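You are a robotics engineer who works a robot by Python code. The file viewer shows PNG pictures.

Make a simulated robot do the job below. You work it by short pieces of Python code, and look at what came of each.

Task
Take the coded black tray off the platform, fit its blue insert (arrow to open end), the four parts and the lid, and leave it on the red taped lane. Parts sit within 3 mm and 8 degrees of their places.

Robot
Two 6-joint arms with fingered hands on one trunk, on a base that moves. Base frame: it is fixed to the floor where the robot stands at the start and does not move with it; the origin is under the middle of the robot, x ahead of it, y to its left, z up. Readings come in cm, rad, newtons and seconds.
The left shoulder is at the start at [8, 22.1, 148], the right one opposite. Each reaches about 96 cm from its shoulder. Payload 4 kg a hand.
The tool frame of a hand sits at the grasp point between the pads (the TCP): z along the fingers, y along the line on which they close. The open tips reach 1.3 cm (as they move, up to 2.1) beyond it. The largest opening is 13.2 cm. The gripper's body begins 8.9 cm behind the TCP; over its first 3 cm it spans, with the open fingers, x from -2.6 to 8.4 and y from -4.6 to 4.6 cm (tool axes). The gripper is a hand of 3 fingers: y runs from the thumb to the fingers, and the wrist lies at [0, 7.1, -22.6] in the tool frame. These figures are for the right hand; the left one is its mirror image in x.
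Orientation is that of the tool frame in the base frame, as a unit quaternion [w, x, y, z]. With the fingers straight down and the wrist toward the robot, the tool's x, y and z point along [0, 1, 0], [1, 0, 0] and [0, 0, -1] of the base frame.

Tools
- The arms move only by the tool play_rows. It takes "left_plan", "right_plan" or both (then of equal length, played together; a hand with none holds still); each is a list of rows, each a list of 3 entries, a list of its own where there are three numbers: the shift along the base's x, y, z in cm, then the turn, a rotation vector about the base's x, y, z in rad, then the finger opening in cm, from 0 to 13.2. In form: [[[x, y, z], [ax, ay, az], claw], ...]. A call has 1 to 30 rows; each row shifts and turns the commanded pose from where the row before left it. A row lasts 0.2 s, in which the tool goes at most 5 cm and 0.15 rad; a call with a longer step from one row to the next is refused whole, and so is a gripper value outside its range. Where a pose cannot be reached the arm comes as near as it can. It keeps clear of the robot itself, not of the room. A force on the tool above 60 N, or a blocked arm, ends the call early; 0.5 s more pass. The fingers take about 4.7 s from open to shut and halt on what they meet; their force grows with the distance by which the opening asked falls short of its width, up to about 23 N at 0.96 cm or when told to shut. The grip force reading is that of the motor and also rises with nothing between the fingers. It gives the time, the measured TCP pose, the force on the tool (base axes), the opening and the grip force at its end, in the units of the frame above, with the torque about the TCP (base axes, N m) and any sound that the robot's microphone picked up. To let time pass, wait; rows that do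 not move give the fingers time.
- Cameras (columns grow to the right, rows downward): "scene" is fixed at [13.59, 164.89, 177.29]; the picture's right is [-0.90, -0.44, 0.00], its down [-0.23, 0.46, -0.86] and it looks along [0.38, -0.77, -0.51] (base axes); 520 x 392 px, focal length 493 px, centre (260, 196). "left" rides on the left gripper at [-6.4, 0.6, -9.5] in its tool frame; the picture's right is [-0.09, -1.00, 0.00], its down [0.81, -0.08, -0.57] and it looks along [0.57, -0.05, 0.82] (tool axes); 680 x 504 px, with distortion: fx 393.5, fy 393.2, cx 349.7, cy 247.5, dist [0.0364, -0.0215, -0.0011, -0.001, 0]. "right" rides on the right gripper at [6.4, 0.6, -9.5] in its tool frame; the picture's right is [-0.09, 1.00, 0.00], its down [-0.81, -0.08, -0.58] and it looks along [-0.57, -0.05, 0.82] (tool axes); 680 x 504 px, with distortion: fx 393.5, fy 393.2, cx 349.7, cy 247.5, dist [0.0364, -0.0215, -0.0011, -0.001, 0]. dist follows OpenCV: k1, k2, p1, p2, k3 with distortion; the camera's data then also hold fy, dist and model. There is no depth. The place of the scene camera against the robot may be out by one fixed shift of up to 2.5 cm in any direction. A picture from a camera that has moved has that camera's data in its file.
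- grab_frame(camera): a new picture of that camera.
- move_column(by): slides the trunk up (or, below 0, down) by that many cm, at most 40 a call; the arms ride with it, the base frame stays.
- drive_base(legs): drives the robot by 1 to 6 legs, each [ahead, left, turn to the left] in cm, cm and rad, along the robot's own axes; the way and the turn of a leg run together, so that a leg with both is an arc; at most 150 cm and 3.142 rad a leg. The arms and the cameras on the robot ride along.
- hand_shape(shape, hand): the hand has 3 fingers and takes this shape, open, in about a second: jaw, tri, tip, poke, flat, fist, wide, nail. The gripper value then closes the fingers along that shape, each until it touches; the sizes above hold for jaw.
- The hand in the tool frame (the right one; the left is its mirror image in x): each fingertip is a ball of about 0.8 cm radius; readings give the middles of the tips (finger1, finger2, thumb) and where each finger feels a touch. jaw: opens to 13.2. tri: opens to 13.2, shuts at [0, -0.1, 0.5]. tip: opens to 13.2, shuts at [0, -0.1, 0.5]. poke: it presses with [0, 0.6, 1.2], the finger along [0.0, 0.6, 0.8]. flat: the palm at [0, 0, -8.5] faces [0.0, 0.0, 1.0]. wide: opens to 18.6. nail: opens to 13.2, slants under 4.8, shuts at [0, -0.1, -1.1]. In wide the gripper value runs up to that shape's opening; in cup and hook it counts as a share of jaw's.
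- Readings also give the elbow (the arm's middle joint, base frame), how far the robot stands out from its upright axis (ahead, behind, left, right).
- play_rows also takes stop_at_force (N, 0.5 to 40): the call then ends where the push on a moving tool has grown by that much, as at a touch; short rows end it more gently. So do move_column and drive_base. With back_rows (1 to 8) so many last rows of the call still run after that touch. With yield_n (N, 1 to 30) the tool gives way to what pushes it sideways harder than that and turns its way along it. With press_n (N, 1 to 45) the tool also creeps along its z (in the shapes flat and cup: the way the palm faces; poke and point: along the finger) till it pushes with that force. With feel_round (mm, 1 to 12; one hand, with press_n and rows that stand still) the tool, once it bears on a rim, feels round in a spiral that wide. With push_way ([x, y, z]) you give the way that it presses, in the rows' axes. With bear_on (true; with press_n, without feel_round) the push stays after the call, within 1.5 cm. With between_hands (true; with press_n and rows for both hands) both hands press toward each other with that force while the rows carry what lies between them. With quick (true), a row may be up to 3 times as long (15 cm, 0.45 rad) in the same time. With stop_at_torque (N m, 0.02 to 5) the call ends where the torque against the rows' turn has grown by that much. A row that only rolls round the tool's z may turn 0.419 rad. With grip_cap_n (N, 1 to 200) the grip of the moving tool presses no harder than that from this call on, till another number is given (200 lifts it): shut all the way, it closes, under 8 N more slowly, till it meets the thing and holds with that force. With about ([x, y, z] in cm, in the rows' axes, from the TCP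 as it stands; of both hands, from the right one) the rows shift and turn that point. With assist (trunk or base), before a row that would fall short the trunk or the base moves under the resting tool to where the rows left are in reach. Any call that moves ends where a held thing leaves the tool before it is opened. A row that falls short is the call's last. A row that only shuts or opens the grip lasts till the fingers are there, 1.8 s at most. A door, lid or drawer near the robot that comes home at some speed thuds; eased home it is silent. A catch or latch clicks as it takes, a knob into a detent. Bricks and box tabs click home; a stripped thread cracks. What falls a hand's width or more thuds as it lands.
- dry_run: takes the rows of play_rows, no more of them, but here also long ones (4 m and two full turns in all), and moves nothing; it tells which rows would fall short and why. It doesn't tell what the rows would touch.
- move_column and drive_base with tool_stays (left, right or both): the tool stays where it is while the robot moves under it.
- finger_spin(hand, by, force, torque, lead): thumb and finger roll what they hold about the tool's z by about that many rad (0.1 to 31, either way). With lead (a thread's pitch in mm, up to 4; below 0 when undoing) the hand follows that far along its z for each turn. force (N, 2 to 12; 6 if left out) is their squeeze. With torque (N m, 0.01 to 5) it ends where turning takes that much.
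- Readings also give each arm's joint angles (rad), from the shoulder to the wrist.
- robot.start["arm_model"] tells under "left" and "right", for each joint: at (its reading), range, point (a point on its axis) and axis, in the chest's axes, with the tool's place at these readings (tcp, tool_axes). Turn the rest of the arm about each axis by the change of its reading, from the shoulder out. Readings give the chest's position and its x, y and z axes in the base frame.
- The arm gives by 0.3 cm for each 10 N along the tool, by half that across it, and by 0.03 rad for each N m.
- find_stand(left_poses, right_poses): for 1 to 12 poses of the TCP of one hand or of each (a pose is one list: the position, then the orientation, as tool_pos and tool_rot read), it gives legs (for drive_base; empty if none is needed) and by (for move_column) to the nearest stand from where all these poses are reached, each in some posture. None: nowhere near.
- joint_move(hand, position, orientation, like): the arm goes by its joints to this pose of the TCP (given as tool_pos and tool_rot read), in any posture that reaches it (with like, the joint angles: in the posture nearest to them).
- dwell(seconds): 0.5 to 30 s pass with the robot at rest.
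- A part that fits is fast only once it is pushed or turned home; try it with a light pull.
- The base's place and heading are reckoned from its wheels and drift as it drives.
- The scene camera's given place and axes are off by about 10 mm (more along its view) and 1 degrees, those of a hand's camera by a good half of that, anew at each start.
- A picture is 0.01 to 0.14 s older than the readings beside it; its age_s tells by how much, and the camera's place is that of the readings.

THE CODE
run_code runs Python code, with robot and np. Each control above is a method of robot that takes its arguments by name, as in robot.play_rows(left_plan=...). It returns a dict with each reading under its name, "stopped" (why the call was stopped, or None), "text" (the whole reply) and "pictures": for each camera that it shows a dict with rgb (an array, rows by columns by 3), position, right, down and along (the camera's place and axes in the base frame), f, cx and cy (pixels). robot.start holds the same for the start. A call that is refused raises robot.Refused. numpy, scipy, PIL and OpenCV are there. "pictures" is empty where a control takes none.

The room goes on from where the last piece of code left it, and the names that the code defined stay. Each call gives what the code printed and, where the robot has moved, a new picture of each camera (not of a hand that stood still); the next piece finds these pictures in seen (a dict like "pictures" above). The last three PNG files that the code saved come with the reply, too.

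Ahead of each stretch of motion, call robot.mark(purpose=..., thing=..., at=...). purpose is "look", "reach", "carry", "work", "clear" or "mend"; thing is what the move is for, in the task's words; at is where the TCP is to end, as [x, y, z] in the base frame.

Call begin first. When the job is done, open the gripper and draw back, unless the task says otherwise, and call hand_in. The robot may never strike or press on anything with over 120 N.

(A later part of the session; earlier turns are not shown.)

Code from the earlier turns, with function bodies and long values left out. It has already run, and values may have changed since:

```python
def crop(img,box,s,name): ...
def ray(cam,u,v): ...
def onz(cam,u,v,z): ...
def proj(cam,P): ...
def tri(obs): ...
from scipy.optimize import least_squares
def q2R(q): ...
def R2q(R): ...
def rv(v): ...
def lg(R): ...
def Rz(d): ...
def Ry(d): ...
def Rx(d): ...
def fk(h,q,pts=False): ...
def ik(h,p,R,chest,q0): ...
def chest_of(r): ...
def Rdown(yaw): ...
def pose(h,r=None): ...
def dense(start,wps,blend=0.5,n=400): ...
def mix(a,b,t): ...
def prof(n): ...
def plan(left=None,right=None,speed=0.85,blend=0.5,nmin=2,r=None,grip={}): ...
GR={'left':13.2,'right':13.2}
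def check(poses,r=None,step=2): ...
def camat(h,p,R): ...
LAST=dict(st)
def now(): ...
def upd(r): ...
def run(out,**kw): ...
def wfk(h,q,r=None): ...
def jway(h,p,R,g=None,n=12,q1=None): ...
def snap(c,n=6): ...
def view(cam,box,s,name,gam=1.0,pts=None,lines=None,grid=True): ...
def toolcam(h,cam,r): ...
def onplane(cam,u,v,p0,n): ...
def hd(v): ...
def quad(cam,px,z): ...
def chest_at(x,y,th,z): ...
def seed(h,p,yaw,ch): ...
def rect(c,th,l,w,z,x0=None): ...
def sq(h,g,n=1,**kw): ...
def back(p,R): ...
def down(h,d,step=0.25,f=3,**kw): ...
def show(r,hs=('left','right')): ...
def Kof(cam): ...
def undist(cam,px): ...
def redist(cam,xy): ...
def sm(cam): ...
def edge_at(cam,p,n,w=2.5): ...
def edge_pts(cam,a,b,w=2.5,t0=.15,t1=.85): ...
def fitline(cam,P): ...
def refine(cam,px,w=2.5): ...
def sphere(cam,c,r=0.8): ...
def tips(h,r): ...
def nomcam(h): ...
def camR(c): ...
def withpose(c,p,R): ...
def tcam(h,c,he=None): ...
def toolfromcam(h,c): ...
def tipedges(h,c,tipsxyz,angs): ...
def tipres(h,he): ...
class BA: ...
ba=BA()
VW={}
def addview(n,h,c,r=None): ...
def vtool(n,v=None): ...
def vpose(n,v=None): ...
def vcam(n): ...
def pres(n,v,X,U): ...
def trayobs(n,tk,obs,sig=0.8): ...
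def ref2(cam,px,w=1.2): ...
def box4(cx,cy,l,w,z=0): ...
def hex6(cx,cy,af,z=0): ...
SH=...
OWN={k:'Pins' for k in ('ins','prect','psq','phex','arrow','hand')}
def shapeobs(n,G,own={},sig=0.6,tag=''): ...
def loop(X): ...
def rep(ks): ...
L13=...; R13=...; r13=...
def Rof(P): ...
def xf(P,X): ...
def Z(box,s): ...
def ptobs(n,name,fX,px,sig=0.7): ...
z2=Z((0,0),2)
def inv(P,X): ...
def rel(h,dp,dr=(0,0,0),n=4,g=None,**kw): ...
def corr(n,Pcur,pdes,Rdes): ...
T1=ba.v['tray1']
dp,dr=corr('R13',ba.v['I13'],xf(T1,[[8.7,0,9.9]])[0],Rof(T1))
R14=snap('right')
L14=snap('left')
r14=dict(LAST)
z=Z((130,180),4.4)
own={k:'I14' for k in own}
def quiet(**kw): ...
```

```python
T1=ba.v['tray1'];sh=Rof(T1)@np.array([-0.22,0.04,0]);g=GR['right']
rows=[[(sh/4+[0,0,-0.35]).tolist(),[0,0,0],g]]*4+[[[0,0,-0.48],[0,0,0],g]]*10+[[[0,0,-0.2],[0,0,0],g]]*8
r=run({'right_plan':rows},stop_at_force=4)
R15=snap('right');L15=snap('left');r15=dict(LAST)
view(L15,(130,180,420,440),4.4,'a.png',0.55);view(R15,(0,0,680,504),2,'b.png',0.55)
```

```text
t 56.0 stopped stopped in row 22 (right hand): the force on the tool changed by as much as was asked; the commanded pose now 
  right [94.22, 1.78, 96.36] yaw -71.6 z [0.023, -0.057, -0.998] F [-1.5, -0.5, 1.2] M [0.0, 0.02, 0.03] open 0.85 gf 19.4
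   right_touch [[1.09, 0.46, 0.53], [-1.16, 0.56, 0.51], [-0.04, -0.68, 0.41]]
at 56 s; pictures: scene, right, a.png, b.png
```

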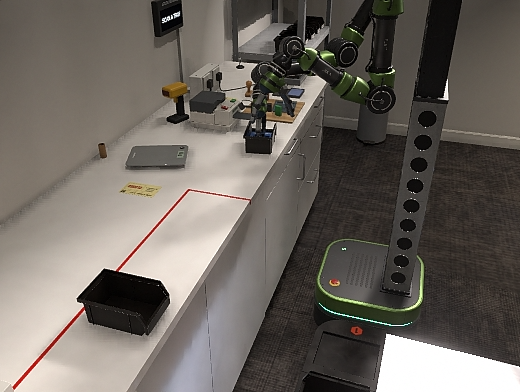

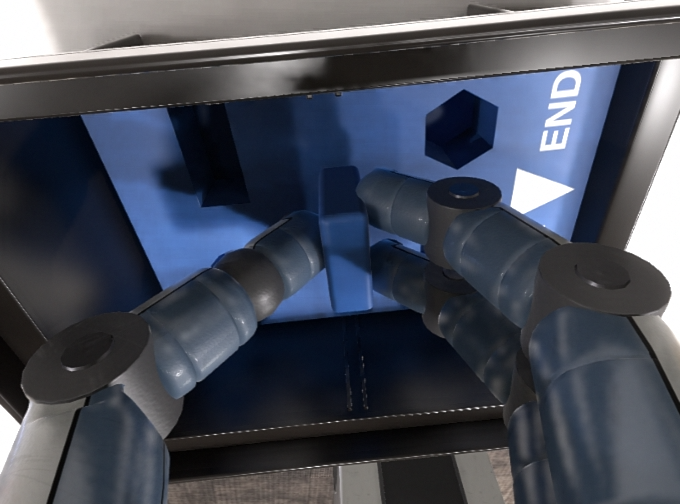

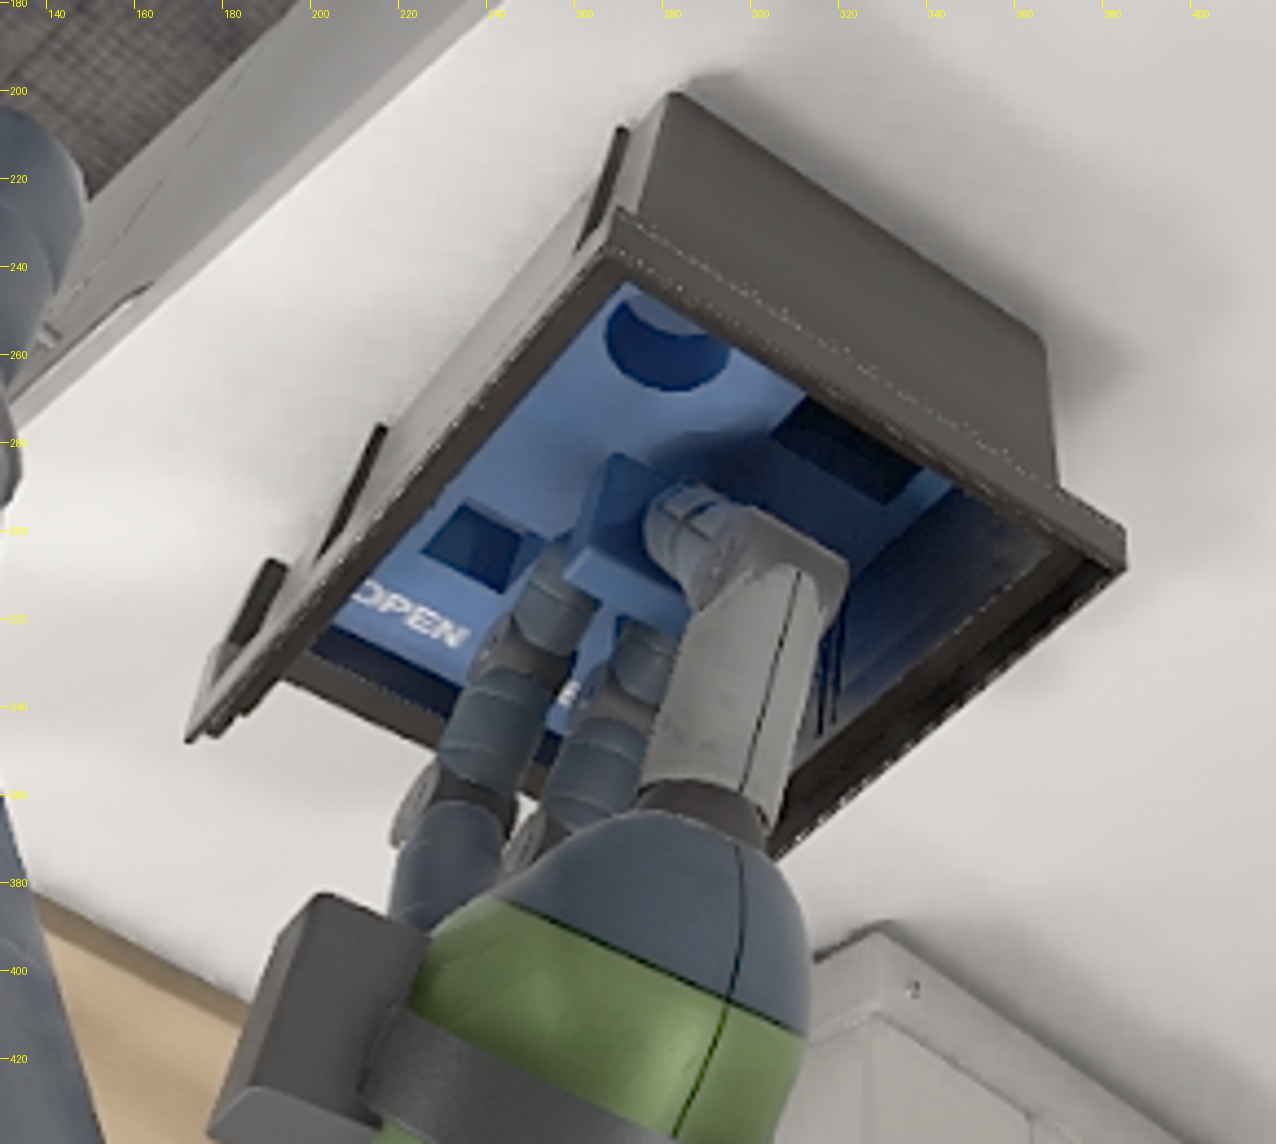

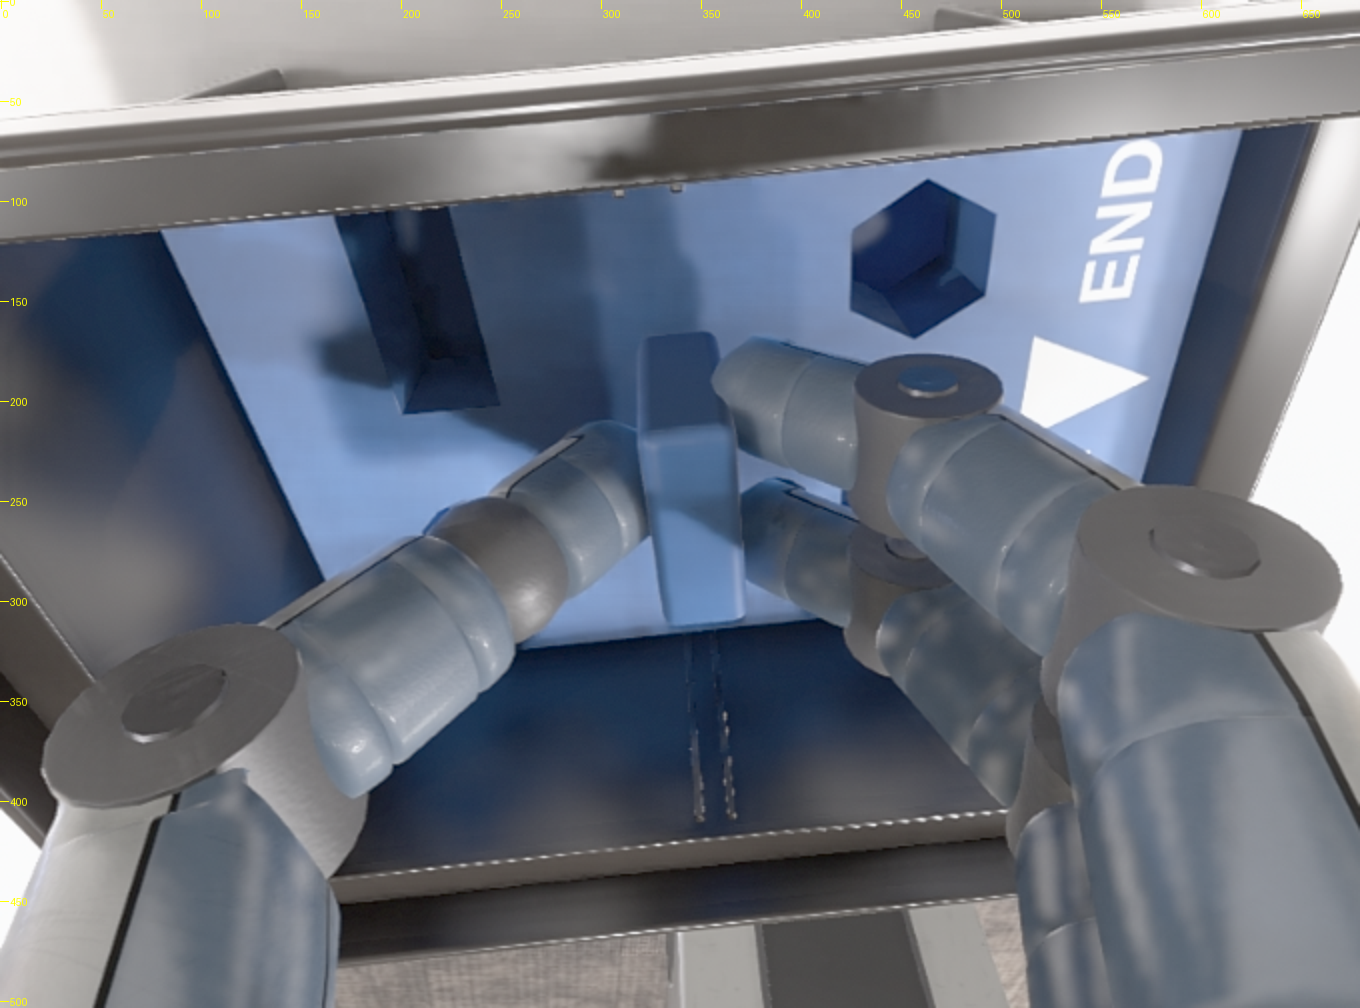

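```python
robot.mark(purpose='clear',thing='blue insert',at=[94.6,1.2,104.5])
r=sq('right',2.8,1)
R16=snap('right');r16=dict(LAST)
o,ps=plan(right=[([94.3,1.6,101],None,3.2),([94.8,1.0,105],Rdown(-71.6),6)],speed=0.4)
r=run(o)
r=upd(robot.hand_shape(shape='tri',hand='right'));GR['right']=r['right_opening'];show(r,['right']);print(r['right_fingertips'])
R17=snap('right');L17=snap('left');r17=dict(LAST)
view(L17,(160,190,400,410),5.5,'a.png',0.55);view(R17,(40,0,620,330),2.3,'b.png',0.55)
```

```text
t 57.2 stopped 
  right [94.18, 1.74, 96.35] yaw -71.6 z [0.023, -0.057, -0.998] F [-0.4, -0.3, -0.6] M [-0.01, 0.03, 0.02] open 2.65 gf 0.0
   left_mean force [0.06, 0.12, 0.32]
   right_mean force [0.44, 0.25, 0.44]
  tips [[1.24, 2.08, 0.62], [-1.17, 2.21, 0.64], [0.0, -2.32, 0.37]]
t 59.1 stopped 
  right [94.84, 1.14, 104.98] yaw -71.5 z [-0.001, -0.004, -1.0] F [-0.6, 0.5, 0.4] M [0.02, -0.01, -0.02] open 5.86 gf 0.0
t 60.0 stopped 
  right [94.85, 1.13, 104.99] yaw -71.5 z [-0.001, -0.004, -1.0] F [0.5, -0.2, -0.1] M [0.03, 0.02, 0.02] open 13.19 gf 0.1
[[1.22, 7.14, 0.61], [-1.17, 7.34, 0.61], [-0.04, -7.51, 0.53]]
at 60 s; pictures: scene, right, a.png, b.png
```

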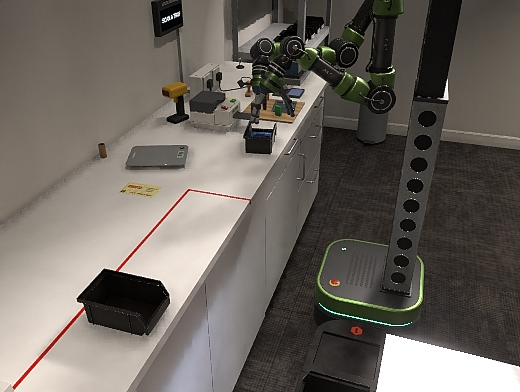

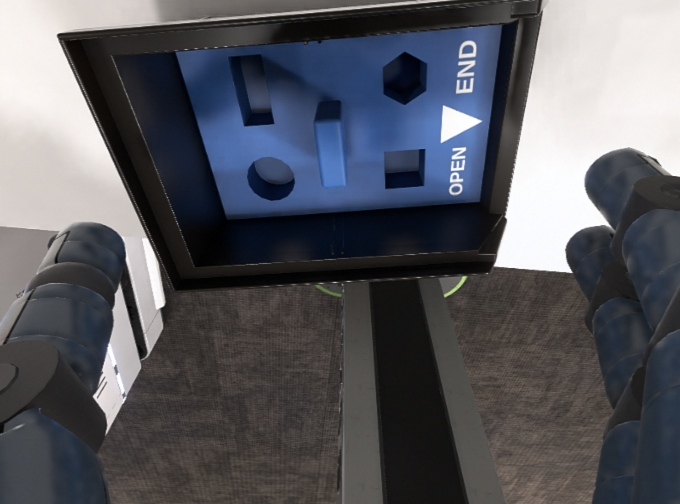

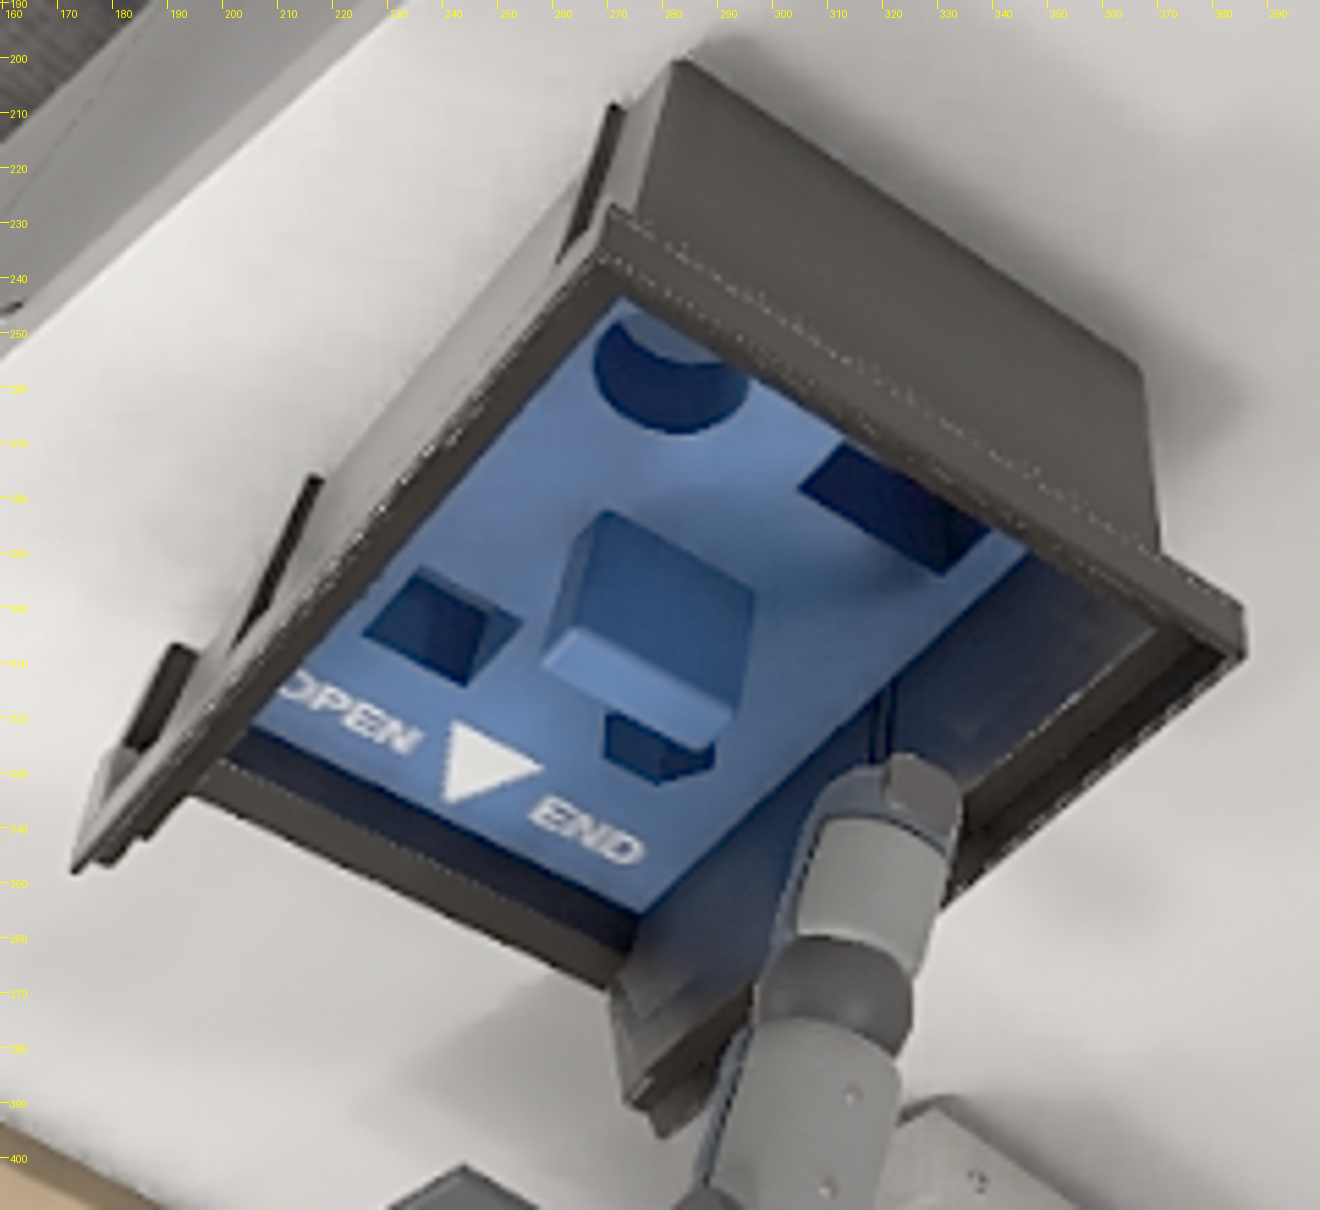

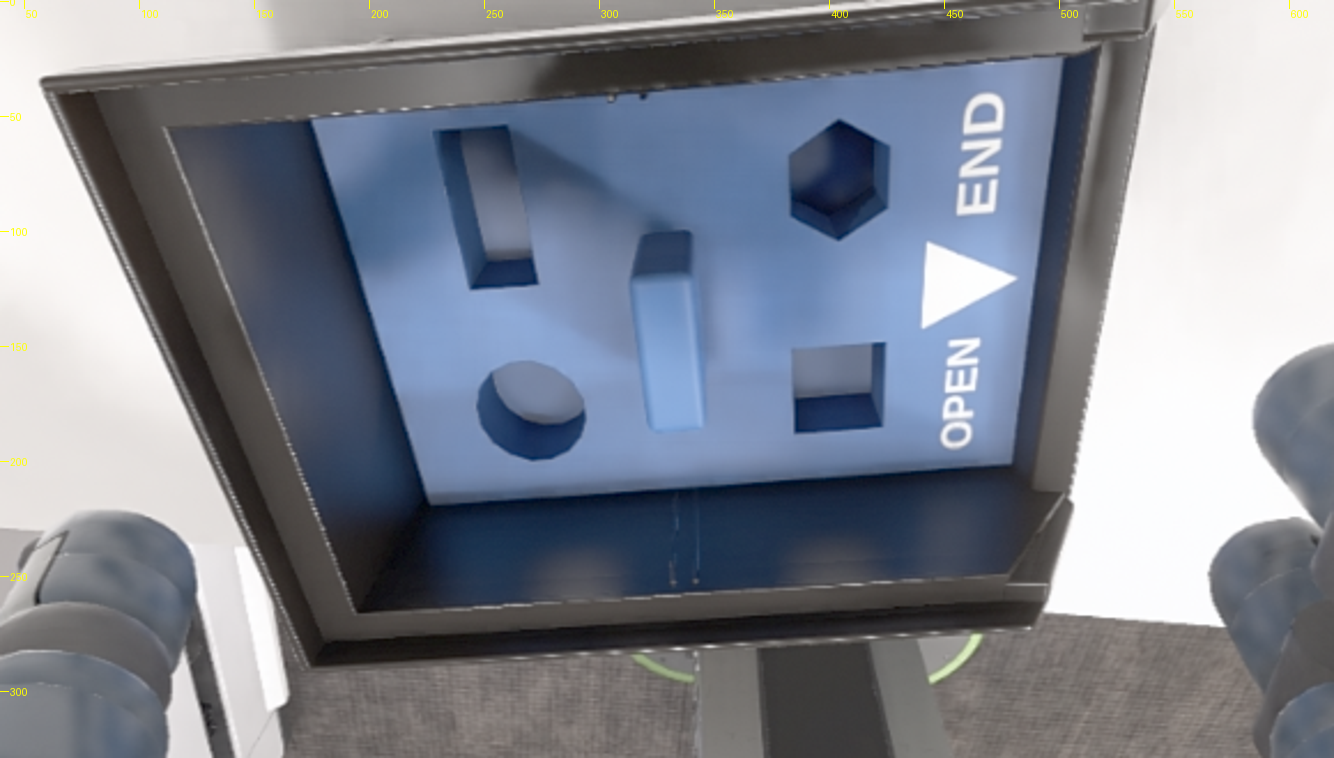

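```python
addview('R17','right',R17,r17);addview('L17','left',L17,r17);addview('R16','right',R16,r16)
ba.var('tray2',ba.v['tray1'],[1,1,.02,3]);ba.var('I2',[94.2,1.3,94.2,-71.6],[2,2,2,5])
z=Z((160,190),5.5);y=Z((40,0),2.3);own={k:'I2' for k in own}
shapeobs('R17',{'ins':[None,None,y(1013,464),y(428,505)],'prect':ref2(R17,[y(433,130),y(508,125),y(539,285),y(470,290)]),'psq':ref2(R17,[y(791,349),y(886,342),y(883,428),y(794,433)]),'phex':ref2(R17,[y(840,119),y(889,146),y(888,207),y(839,240),y(790,214),y(789,154)]),'arrow':ref2(R17,[y(927,240),y(1018,278),y(921,329)])},own)
trayobs('R17','tray2',[('rimB',1,y(38,78)),('rimB',-1,y(307,668)),('rimF',-1,y(1033,628)),('ledgeB',1,y(166,129)),('ledgeB',-1,y(357,612)),('ledgeF',-1,y(1008,574))])
shapeobs('L17',{'ins':[None,z(641,913),None,None],'prect':[None,z(943,577),z(798,488),z(845,443)],'psq':ref2(L17,[z(524,623),z(466,688),z(360,633),z(419,567)]),'arrow':ref2(L17,[z(544,767),z(448,805),z(454,720)])},own)
trayobs('L17','tray2',[('rimF',-1,z(70,873)),('rimF',1,z(664,1139)),('rimB',-1,z(599,252)),('rimB',1,z(1247,655)),('ledgeB',1,z(1156,627)),('ledgeB',-1,z(620,297)),('bot',-1,z(675,57)),('bot',1,z(1140,364))])
def track(n,keys,own,w=3):
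    c=vcam(n);G={}
    for k in keys:
        G[k]=refine(VW[n][1],proj(c,xf(ba.v[own[k]],SH[k](ba.v))),w)
    return G
quiet()
G=track('R16',['phex'],own,5);print(G);shapeobs('R16',G,own)
def circ(P,r,n=24): return np.array([np.array(P[:3])+r*np.array([np.cos(t),np.sin(t),0]) for t in np.linspace(0,2*np.pi,n+1)])
def circfit(c,P,r,w=3,mask=None,gmin=6):
    P=np.array(P[:3],float)
    for it in range(3):
        S=proj(c,circ(P,r,40))[:-1];cc=proj(c,P)[0];E=[]
        for s in S:
            if s[1]<3 or s[0]>676 or (mask and not mask(s)): continue
            e,g=edge_at(c,s,(s-cc)/np.linalg.norm(s-cc),w if it==0 else 1.5)
            if g>gmin: E.append(onz(c,*e,P[2])[:2])
        E=np.array(E);o=least_squares(lambda x:np.linalg.norm(E-x[:2],axis=1)-x[2],[*P[:2],r],loss='cauchy',f_scale=.02);P[:2]=o.x[:2];r=o.x[2]
    return P,r,len(E),float(np.std(o.fun))
quiet();rep(['I2','tray2','ledgeB','ledgeF','rimF','ins','prect','psq','phex','hand','black','green','brass','lid','Pblack','Pgreen','Pbrass','Plid','Pins'])
print('insert in tray',inv(ba.v['tray2'],ba.v['I2'][:3]))
for n,k in (('R17','I2'),('R10','Pins'),('R7','Pins')):
    P,r_,m,s=circfit(vcam(n),xf(ba.v[k],[[-4.2,-2.25,0]])[0],1.15);print(n,inv(ba.v[k],P),r_,m,s)
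for zt in (96.8,97.1,97.5):
    for n,px in (('R7',(526,9)),('R10',(668,24))):
        c=vcam(n);print(zt,n,circfit(c,onz(c,*px,zt),1.08,4,mask=lambda s:s[0]<px[0]-3))
```

```text
{'L14tray1': 0.45, 'R14': 0.39, 'R14tray1': 0.38, 'R17': 0.69, 'R17tray2': 0.84, 'L17': 0.67, 'L17tray2': 0.3}
{'phex': array([[462.86,  87.85],
       [497.56, 105.9 ],
       [492.09, 146.63],
       [456.37, 168.76],
       [423.84, 154.1 ],
       [424.87, 113.58]])}
{'R14': 0.39, 'R14tray1': 0.38, 'R17': 0.7, 'R17tray2': 0.82, 'L17': 0.67, 'L17tray2': 0.31, 'R16': 0.19}
I2 [ 94.23   1.24  94.35 -71.45] [0.06 0.05 0.06 0.17]
tray2 [ 91.44   9.57  91.56 -71.57] [0.06 0.05 0.02 0.17]
ledgeB [1.04 4.72 6.9 ] [0.02 0.02 0.06]
ledgeF [14.87  4.71  6.91] [0.05 0.02 0.06]
rimF [15.19  5.55  7.76] [0.04 0.02 0.06]
ins [14.33  9.07] [0.04 0.02]
prect [-4.18  2.25  1.52  3.11] [0.01 0.01 0.01 0.01]
psq [ 3.   -2.24  2.1 ] [0.01 0.01 0.01]
phex [3.   2.26 2.01] [0.01 0.01 0.01]
hand [-0.57  1.14  3.11  2.89] [0.02 0.03 0.03 0.03]
black [1.92] [0.01]
green [1.36 2.96] [0.02 0.04]
brass [1.82] [0.03]
lid [14.29 10.47] [0.05 0.05]
Pblack [111.43 -25.73  97.55 -65.47] [0.07 0.06 0.08 0.37]
Pgreen [ 100.39  -28.98   97.09 -103.08] [0.09 0.06 0.07 0.41]
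Pbrass [113.59 -45.05  97.55 -71.65] [0.12 0.13 0.31 0.83]
Plid [101.7  -39.09  93.4  -73.55] [0.08 0.06 0.08 0.19]
Pins [113.2  -35.09  95.   -81.07] [0.06 0.05 0.06 0.16]
insert in tray [8.79 0.01 2.78]
R17 [-4.18 -2.24  0.  ] 1.2672132733143397 40 0.010217591908006715
R10 [-4.19 -2.25  0.  ] 1.2688109958348635 40 0.008980698289097748
R7 [-4.19 -2.26  0.  ] 1.264785876598362 40 0.009369002776538163
96.8 R7 (array([118.43, -45.2 ,  96.8 ]), np.float64(1.2301925371718665), 11, 0.009757211725397338)
96.8 R10 (array([118.43, -45.33,  96.8 ]), np.float64(1.2335723566574686), 15, 0.005634044577480348)
97.1 R7 (array([118.45, -45.09,  97.1 ]), np.float64(1.2054628715405398), 11, 0.009237755034487007)
97.1 R10 (array([118.46, -45.13,  97.1 ]), np.float64(1.2166857385048913), 15, 0.004329527312088144)
97.5 R7 (array([118.5 , -44.94,  97.5 ]), np.float64(1.1866400748697017), 11, 0.008715343807827729)
97.5 R10 (array([118.48, -44.85,  97.5 ]), np.float64(1.1880735601262342), 15, 0.004773861927260666)
at 60 s; pictures: none, as the robot has not moved
```

```python
ba.var('Psteel',[118.48,-44.97,97.4,0],[1,1,.3,1])
def Rt(yaw,a=0,b=0): return Rdown(yaw)@Rx(a)@Ry(-b)
Pg=ba.v['Pgreen']
o,ps=plan(right=[([99.5,-25,104.5],Rt(-99,4,-2),4.5),([Pg[0],Pg[1],100.3],Rt(Pg[3],5,-2),3.0)],speed=0.45);check(ps)
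robot.mark(purpose='reach',thing='green part',at=[Pg[0],Pg[1],97])
r=run(o);print(r['right_fingertips'])
R18=snap('right');r18=dict(LAST);addview('R18','right',R18,r18)
view(vcam('R18'),(0,0,680,504),2,'a.png',0.7,lines=[loop(xf(ba.v[OWN[k]],SH[k](ba.v))) for k in ('green','lid','knob')]+[sphere(vcam('R18'),t) for t in tips('right',r18)])
```

```text
right 17 rows; margins 0.55 0.54 0.53 0.52 0.51 0.50 0.50 0.52 0.57 0.57 q [-0.    0.03  0.    1.75  0.71 -1.43  1.97]
t 64.6 stopped 
  right [100.33, -29.05, 100.18] yaw -103.1 z [0.053, 0.076, -0.996] F [-0.1, -0.2, -0.1] M [-0.02, 0.0, 0.03] open 2.85 gf 0.0
[[1.16, 2.3, 0.58], [-1.1, 2.24, 0.56], [-0.05, -2.41, 0.41]]
at 65 s; pictures: scene, right, a.png
```

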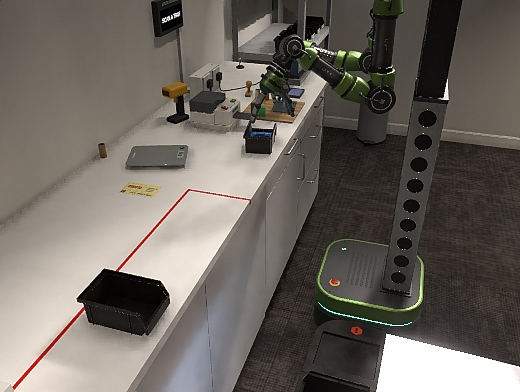

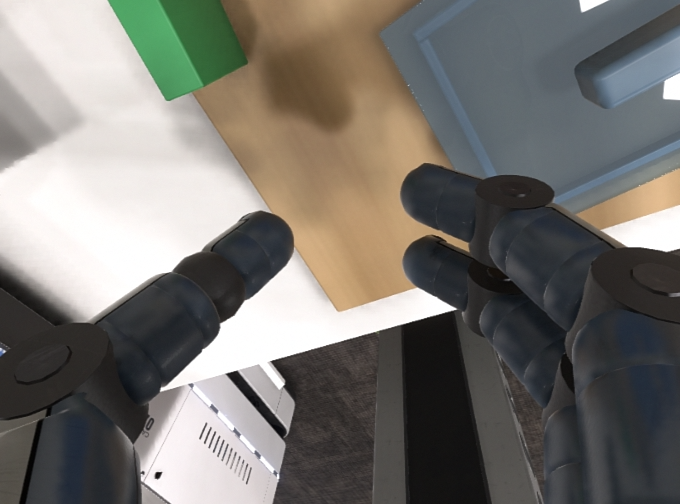

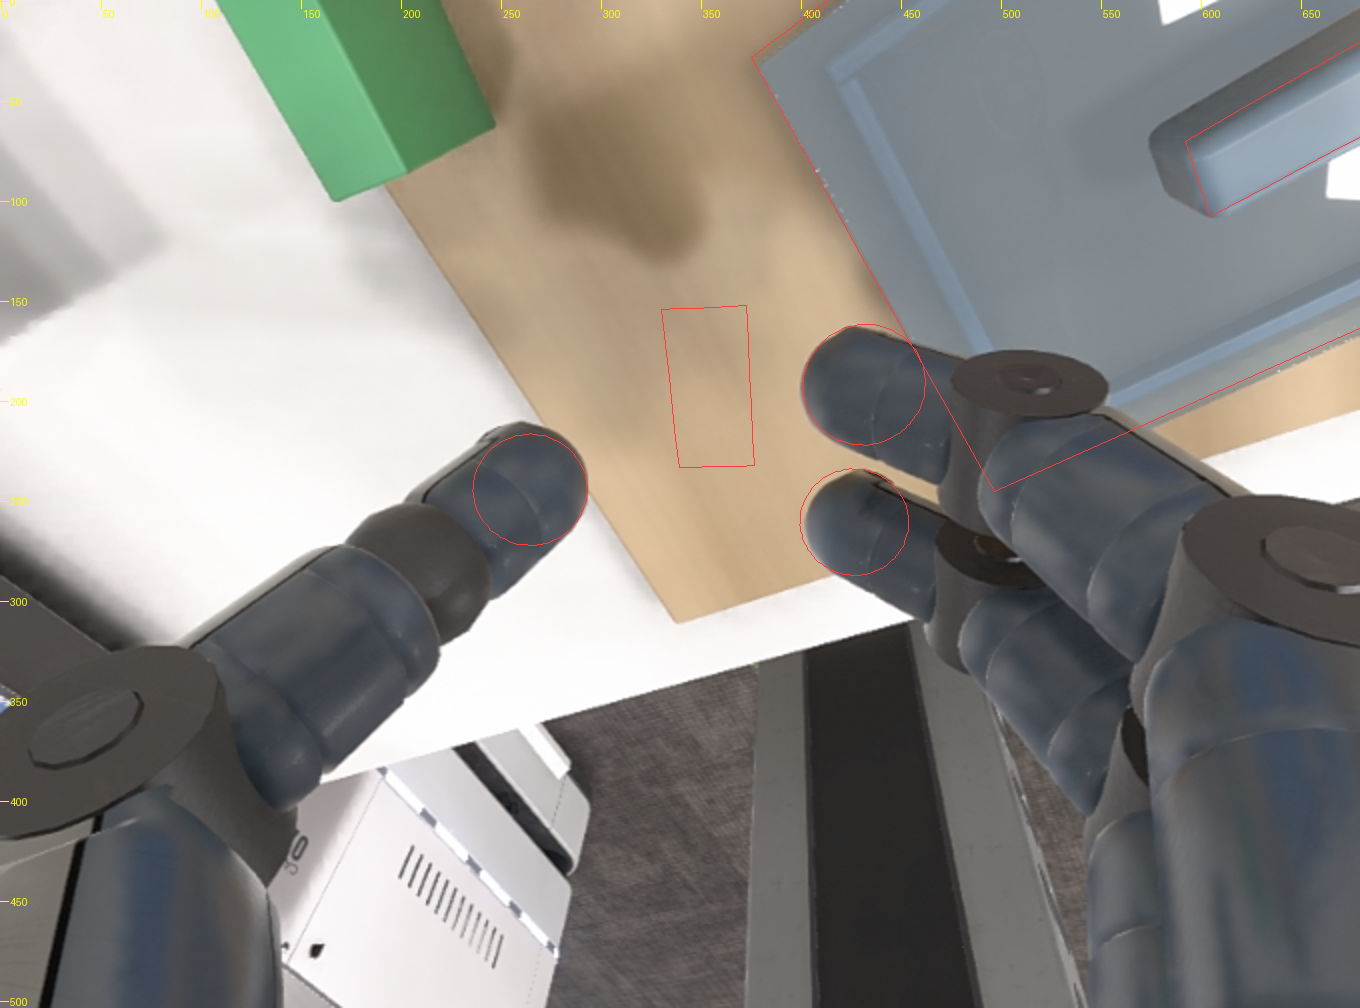

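```python
print(r['text'])
S18=snap('scene');L18=snap('left')
view(S18,(230,70,315,135),14,'a.png',0.75)
view(L18,(110,370,290,504),6,'b.png',0.7)
c=vcam('R18')
for zt in (97.1,95.6,94.0): print(zt,[onz(c,*z2(*p),zt) for p in [(333,203),(408,174),(220,0),(307,0)]])
print([onz(c,*z2(*p),92.65) for p in [(496,126),(441,0)]])
```

```text
time_s: 64.6
left_tool_pos: [81.92, 17.31, 112.11]
left_tool_rot: [0.004, 0.945, -0.326, 0.0]
left_force: [0.4, -0.4, -0.5]
left_moment: [-0.02, 0.02, -0.02]
left_opening: 13.16
left_grasp_force: 0.1
left_shape: jaw
left_fingertips: [[-1.2, 7.33, 0.47], [1.18, 7.32, 0.46], [-0.04, -7.57, 0.49]]
left_joint angles: [0.288, -0.171, 0.0, 2.346, -0.288, -1.538, -2.761]
left_elbow: [50.04, -1.08, 118.39]
right_tool_pos: [100.33, -29.05, 100.18]
right_tool_rot: [-0.041, 0.992, -0.115, 0.022]
right_force: [-0.1, -0.2, -0.1]
right_moment: [-0.02, 0.0, 0.03]
right_opening: 2.85
right_grasp_force: 0.0
right_shape: tri
right_fingertips: [[1.16, 2.3, 0.58], [-1.1, 2.24, 0.56], [-0.05, -2.41, 0.41]]
right_joint angles: [-0.002, 0.017, 0.0, 1.766, 0.709, -1.436, 1.972]
right_elbow: [63.52, -43.04, 118.55]
right joints allow a turn about the tool's z of: [0.873, -0.873]
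trunk travel left (down, up): [-81.3, 2.7]
robot x, y, heading: [47.94, -23.05, 0.152]
stands out: [58.6, 29.0, 41.5, 29.2]
chest position: [48.12, -23.05, 155.9]
chest axes: [[0.9882, 0.153, -0.0016], [-0.153, 0.9882, -0.0002], [0.0016, 0.0004, 1.0]]
97.1 [array([104.94, -24.31,  97.1 ]), array([104.98, -25.67,  97.1 ]), array([107.69, -24.27,  97.1 ]), array([107.33, -25.45,  97.1 ])]
95.6 [array([104.85, -23.4 ,  95.6 ]), array([104.9 , -24.92,  95.6 ]), array([107.94, -23.36,  95.6 ]), array([107.53, -24.67,  95.6 ])]
94.0 [array([104.75, -22.42,  94.  ]), array([104.8 , -24.13,  94.  ]), array([108.21, -22.38,  94.  ]), array([107.75, -23.85,  94.  ])]
[array([105.01, -25.62,  92.65]), array([107.18, -25.57,  92.65])]
at 65 s; pictures: a.png, b.png
```

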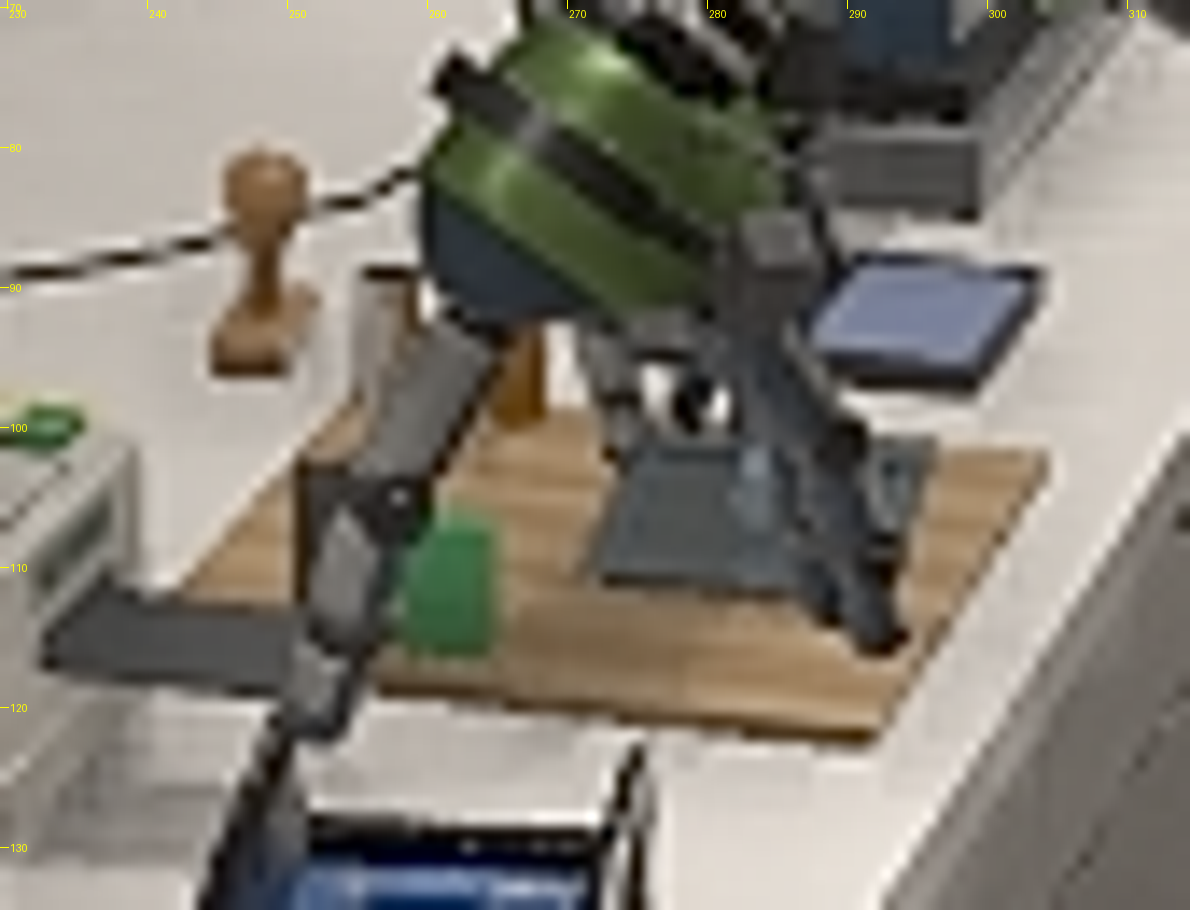

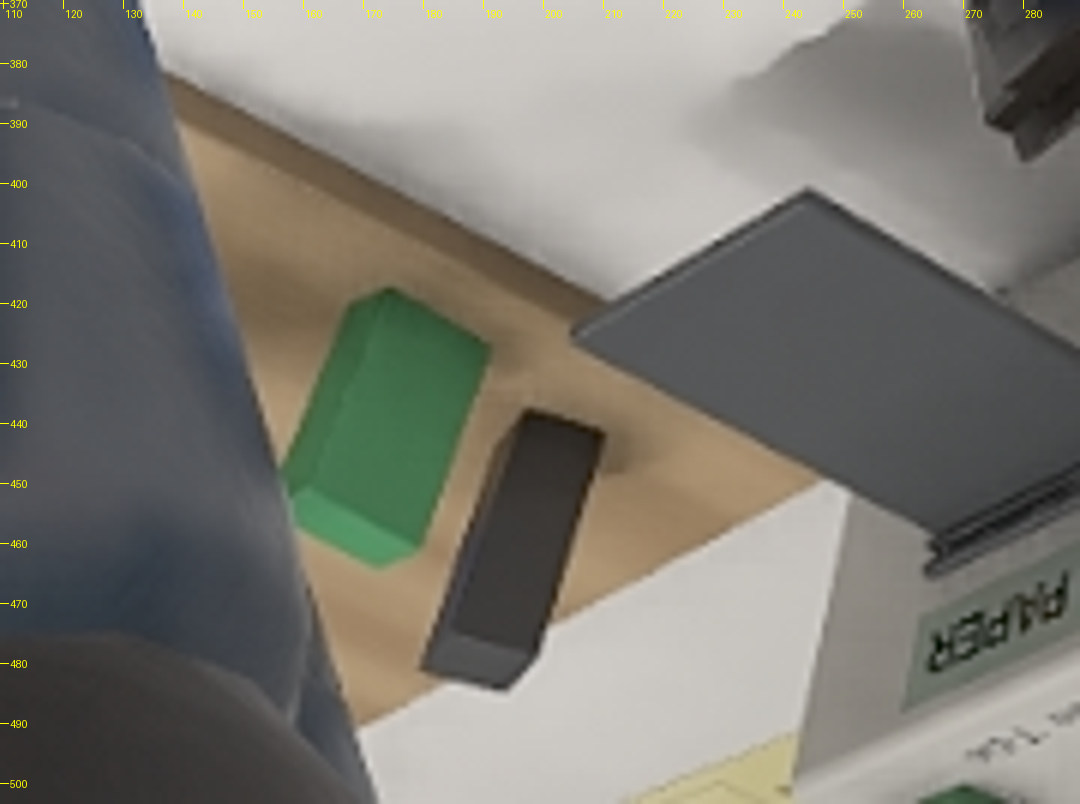

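```python
ba.var('Pgreen2',[106.45,-24.96,97.1,-89],[1,1,.2,10]);Pg=ba.v['Pgreen2']
robot.mark(purpose='reach',thing='green part',at=[Pg[0],Pg[1],97])
o,ps=plan(right=[([Pg[0],Pg[1],99.8],Rt(Pg[3],5,-2),3.0)],speed=0.4);check(ps)
r=run(o)
def look(n,both=True):
    global r
    addview('R%s'%n,'right',snap('right'),dict(LAST));RD[n]=dict(LAST)
    if both: addview('L%s'%n,'left',snap('left'),dict(LAST))
RD={};look(19)
view(vcam('R19'),(200,60,500,320),4.4,'a.png',0.7,lines=[loop(xf(Pg,SH['green'](ba.v)))]+[sphere(vcam('R19'),t) for t in tips('right',RD[19])])
```

```text
right 7 rows; margins 0.57 0.56 0.52 0.50 0.50 q [-0.05  0.27  0.    1.44  0.76 -1.51  1.78]
t 66.3 stopped 
  right [106.52, -24.91, 99.89] yaw -88.9 z [0.035, 0.084, -0.996] F [-0.1, 0.2, -0.5] M [-0.02, 0.04, -0.01] open 2.85 gf 0.0
at 66 s; pictures: scene, right, a.png
```

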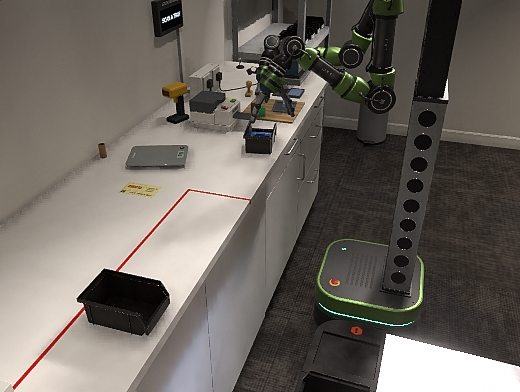

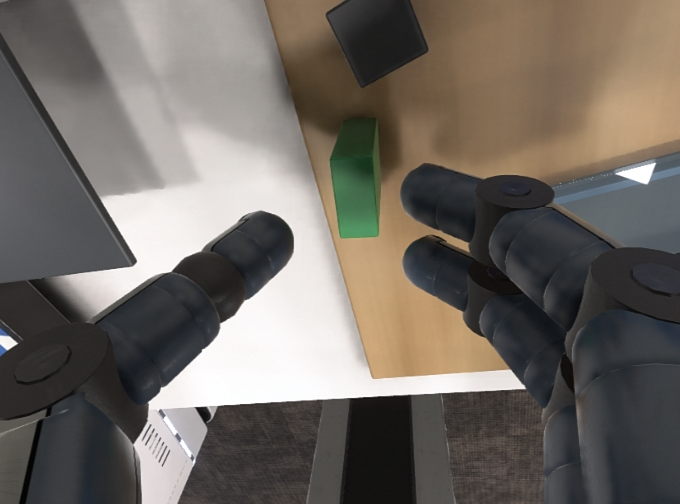

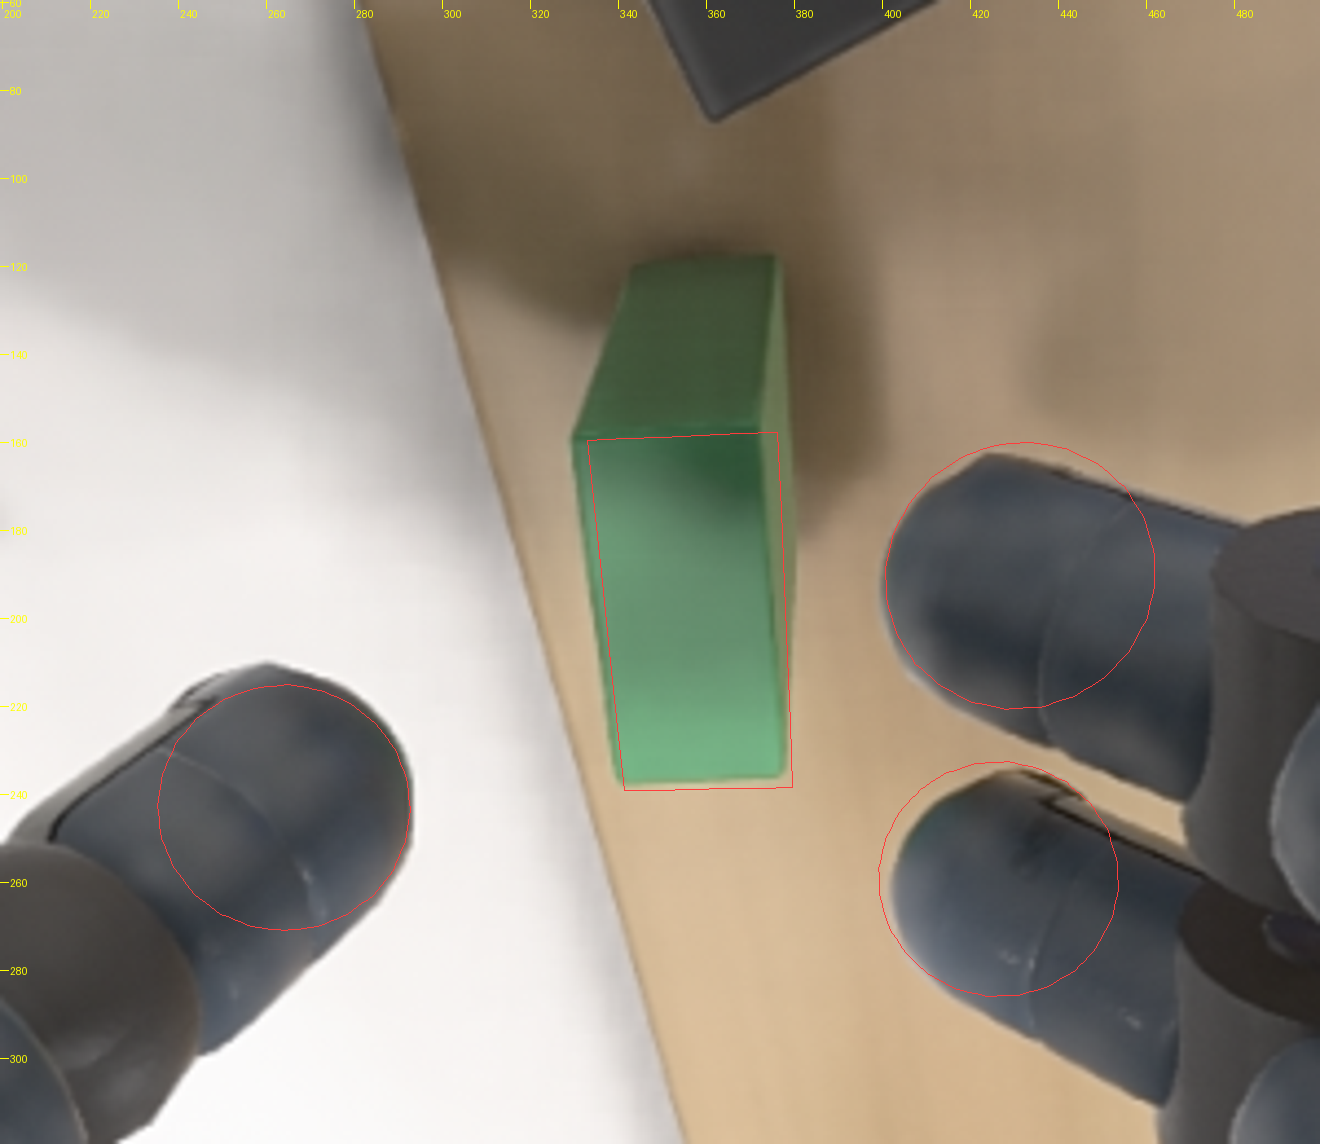

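```python
z=Z((200,60),4.4)
shapeobs('R19',{'green':ref2(VW['R19'][1],[z(571,433),z(761,424),z(787,778),z(616,784)]),'black':[(326,14.5),None,(429,50.5),(361.5,88)]},{'green':'Pgreen2'})
ba.var('hgreen',[4.45],[.5])
ptobs('R19','b',lambda v:xf(v['Pgreen2'],box4(0,0,*v['green'],-v['hgreen'][0])[:2]),[z(631,262),z(779,254)])
shapeobs('R18',{'green':[None,None,z2(408,174),z2(333,203)],'lid':[z2(758,66),None,None,None]},{'green':'Pgreen2'})
ptobs('R18','b',lambda v:xf(v['Pgreen2'],box4(0,0,*v['green'],-v['hgreen'][0])[2:3]),[z2(496,126)])
quiet();rep(['Pgreen2','green','hgreen','Pblack','black'])
def fingers(w):
    # centre lines for a tip-centre half gap w (tool frame), from the pictures at 1.15 and 2.2
    t=(w-1.15)/1.05;L=lambda a,b:np.array(a)*(1-t)+np.array(b)*t
    f=[L((1.13,.5),(2.16,.5)),L((2.55,-1.45),(3.63,-1.43)),L((3.8,-4.55),(4.52,-4.59)),np.array((2.5,-9.))]
    th=[L((-1.17,.3),(-2.28,.43)),L((-2.42,-1.3),(-3.43,-1.27)),L((-4.3,-4.35),(-5.03,-4.42)),np.array((-2.5,-9.))]
    P=[]
    for ch_,xs in ((f,(1.2,-1.2)),(th,(0,))):
        for x in xs:
            for (a,b),(r0,r1) in zip(zip(ch_,ch_[1:]),((.8,.88),(.9,1.0),(1.05,1.05))):
                for s in np.linspace(0,1,8): P.append([x,*(a+(b-a)*s),r0+(r1-r0)*s])
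    return np.array(P)
BOX={'handle':((-1.14,-1.55,2.7),(0,1.55,5.67)),'rear':((-8.8,-5.5,0),(-7.65,5.5,6.9)),'rrim':((-8.8,-5.5,0),(-8.55,5.5,7.8)),'sideL':((-8.8,4.7,0),(6.2,5.5,6.9)),'sideR':((-8.8,-5.5,0),(6.2,-4.7,6.9)),'rimL':((-8.8,5.33,0),(6.4,5.55,7.8)),'rimR':((-8.8,-5.55,0),(6.4,-5.33,7.8))}
def clear(xy,ztip,w,a,b,yaw=0):
    R=Rt(yaw,a,b);F=fingers(w);P=(F[:,:3]-[0,0,.45])@R.T+[*xy,ztip];out={}
    for k,(lo,hi) in BOX.items():
        q=np.maximum(np.array(lo)-P,P-np.array(hi));d=np.linalg.norm(np.maximum(q,0),axis=1)+np.minimum(q.max(1),0)-F[:,3];out[k]=round(float(d.min()),2)
    return {k:v for k,v in out.items() if v<0.35}
for a in (-3,0,3,6):
    for zt in (4.7,5.2,5.7): print(a,zt,clear((-4.18,2.25),zt,1.4,a,-2),clear((-4.18,2.25),zt,1.65,a,-2))
```

```text
{'L17': 0.67, 'L17tray2': 0.31, 'R16': 0.19, 'R19': 0.44, 'R19b': 0.56, 'R18': 0.26, 'R18b': 0.55}
Pgreen2 [106.52 -24.86  97.05 -87.82] [0.06 0.04 0.07 0.35]
green [1.37 2.96] [0.01 0.02]
hgreen [4.38] [0.07]
Pblack [111.37 -25.74  97.55 -65.19] [0.05 0.04 0.07 0.28]
black [1.92] [0.01]
-3 4.7 {'handle': -0.01, 'rear': -0.63, 'rrim': -0.42} {'handle': -0.21, 'rear': -0.7, 'rrim': -0.61}
-3 5.2 {'handle': 0.27, 'rear': -0.37, 'rrim': -0.12} {'handle': 0.09, 'rear': -0.54, 'rrim': -0.32}
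-3 5.7 {'rear': -0.07, 'rrim': 0.15} {'rear': -0.29, 'rrim': -0.03}
0 4.7 {'handle': -0.14, 'rear': -0.42, 'rrim': -0.18} {'handle': -0.35, 'rear': -0.59, 'rrim': -0.34}
0 5.2 {'handle': 0.16, 'rear': -0.18, 'rrim': 0.1} {'handle': -0.04, 'rear': -0.34, 'rrim': -0.09}
0 5.7 {'rear': 0.07} {'handle': 0.28, 'rear': -0.12, 'rrim': 0.17}
3 4.7 {'handle': -0.28, 'rear': -0.23, 'rrim': 0.08} {'handle': -0.48, 'rear': -0.46, 'rrim': -0.06}
3 5.2 {'handle': 0.05, 'rear': 0.0, 'rrim': 0.32} {'handle': -0.16, 'rear': -0.21, 'rrim': 0.15}
3 5.7 {'rear': 0.23} {'handle': 0.17, 'rear': 0.05}
6 4.7 {'handle': -0.44, 'rear': -0.07} {'handle': -0.59, 'rear': -0.28, 'rrim': 0.17}
6 5.2 {'handle': -0.09, 'rear': 0.15} {'handle': -0.27, 'rear': -0.07}
6 5.7 {'handle': 0.26} {'handle': 0.07, 'rear': 0.21}
at 66 s; pictures: none, as the robot has not moved
```

```python
def goto_rel(n,pdes,Rdes,rows=6,g=None,**kw):
    p,R=vtool(n);return rel(VW[n][0],np.array(pdes)-p,lg(Rdes@R.T),rows,g,**kw)
Pg=ba.v['Pgreen2'];Rg=Rt(Pg[3],3,-2);pg=Pg[:3]+[0,0,-0.62]-Rg@[0,-0.04,.45]
r=goto_rel('R19',pg,Rg,6,2.3)
look(20,False)
view(vcam('R20'),(200,80,500,340),4.4,'a.png',0.7,lines=[loop(xf(Pg,SH['green'](ba.v)))])
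print(pg,inv(Pg,tips('right',LAST)))
```

```text
t 67.9 stopped 
  right [106.37, -24.94, 97.04] yaw -88.1 z [0.031, 0.06, -0.998] F [0.0, 0.0, 0.2] M [0.01, 0.02, -0.01] open 2.43 gf 0.0
[106.5  -24.92  96.87] [[ 2.05  1.11 -0.63]
 [ 1.98 -1.36 -0.67]
 [-2.   -0.11 -0.35]]
at 68 s; pictures: scene, right, a.png
```

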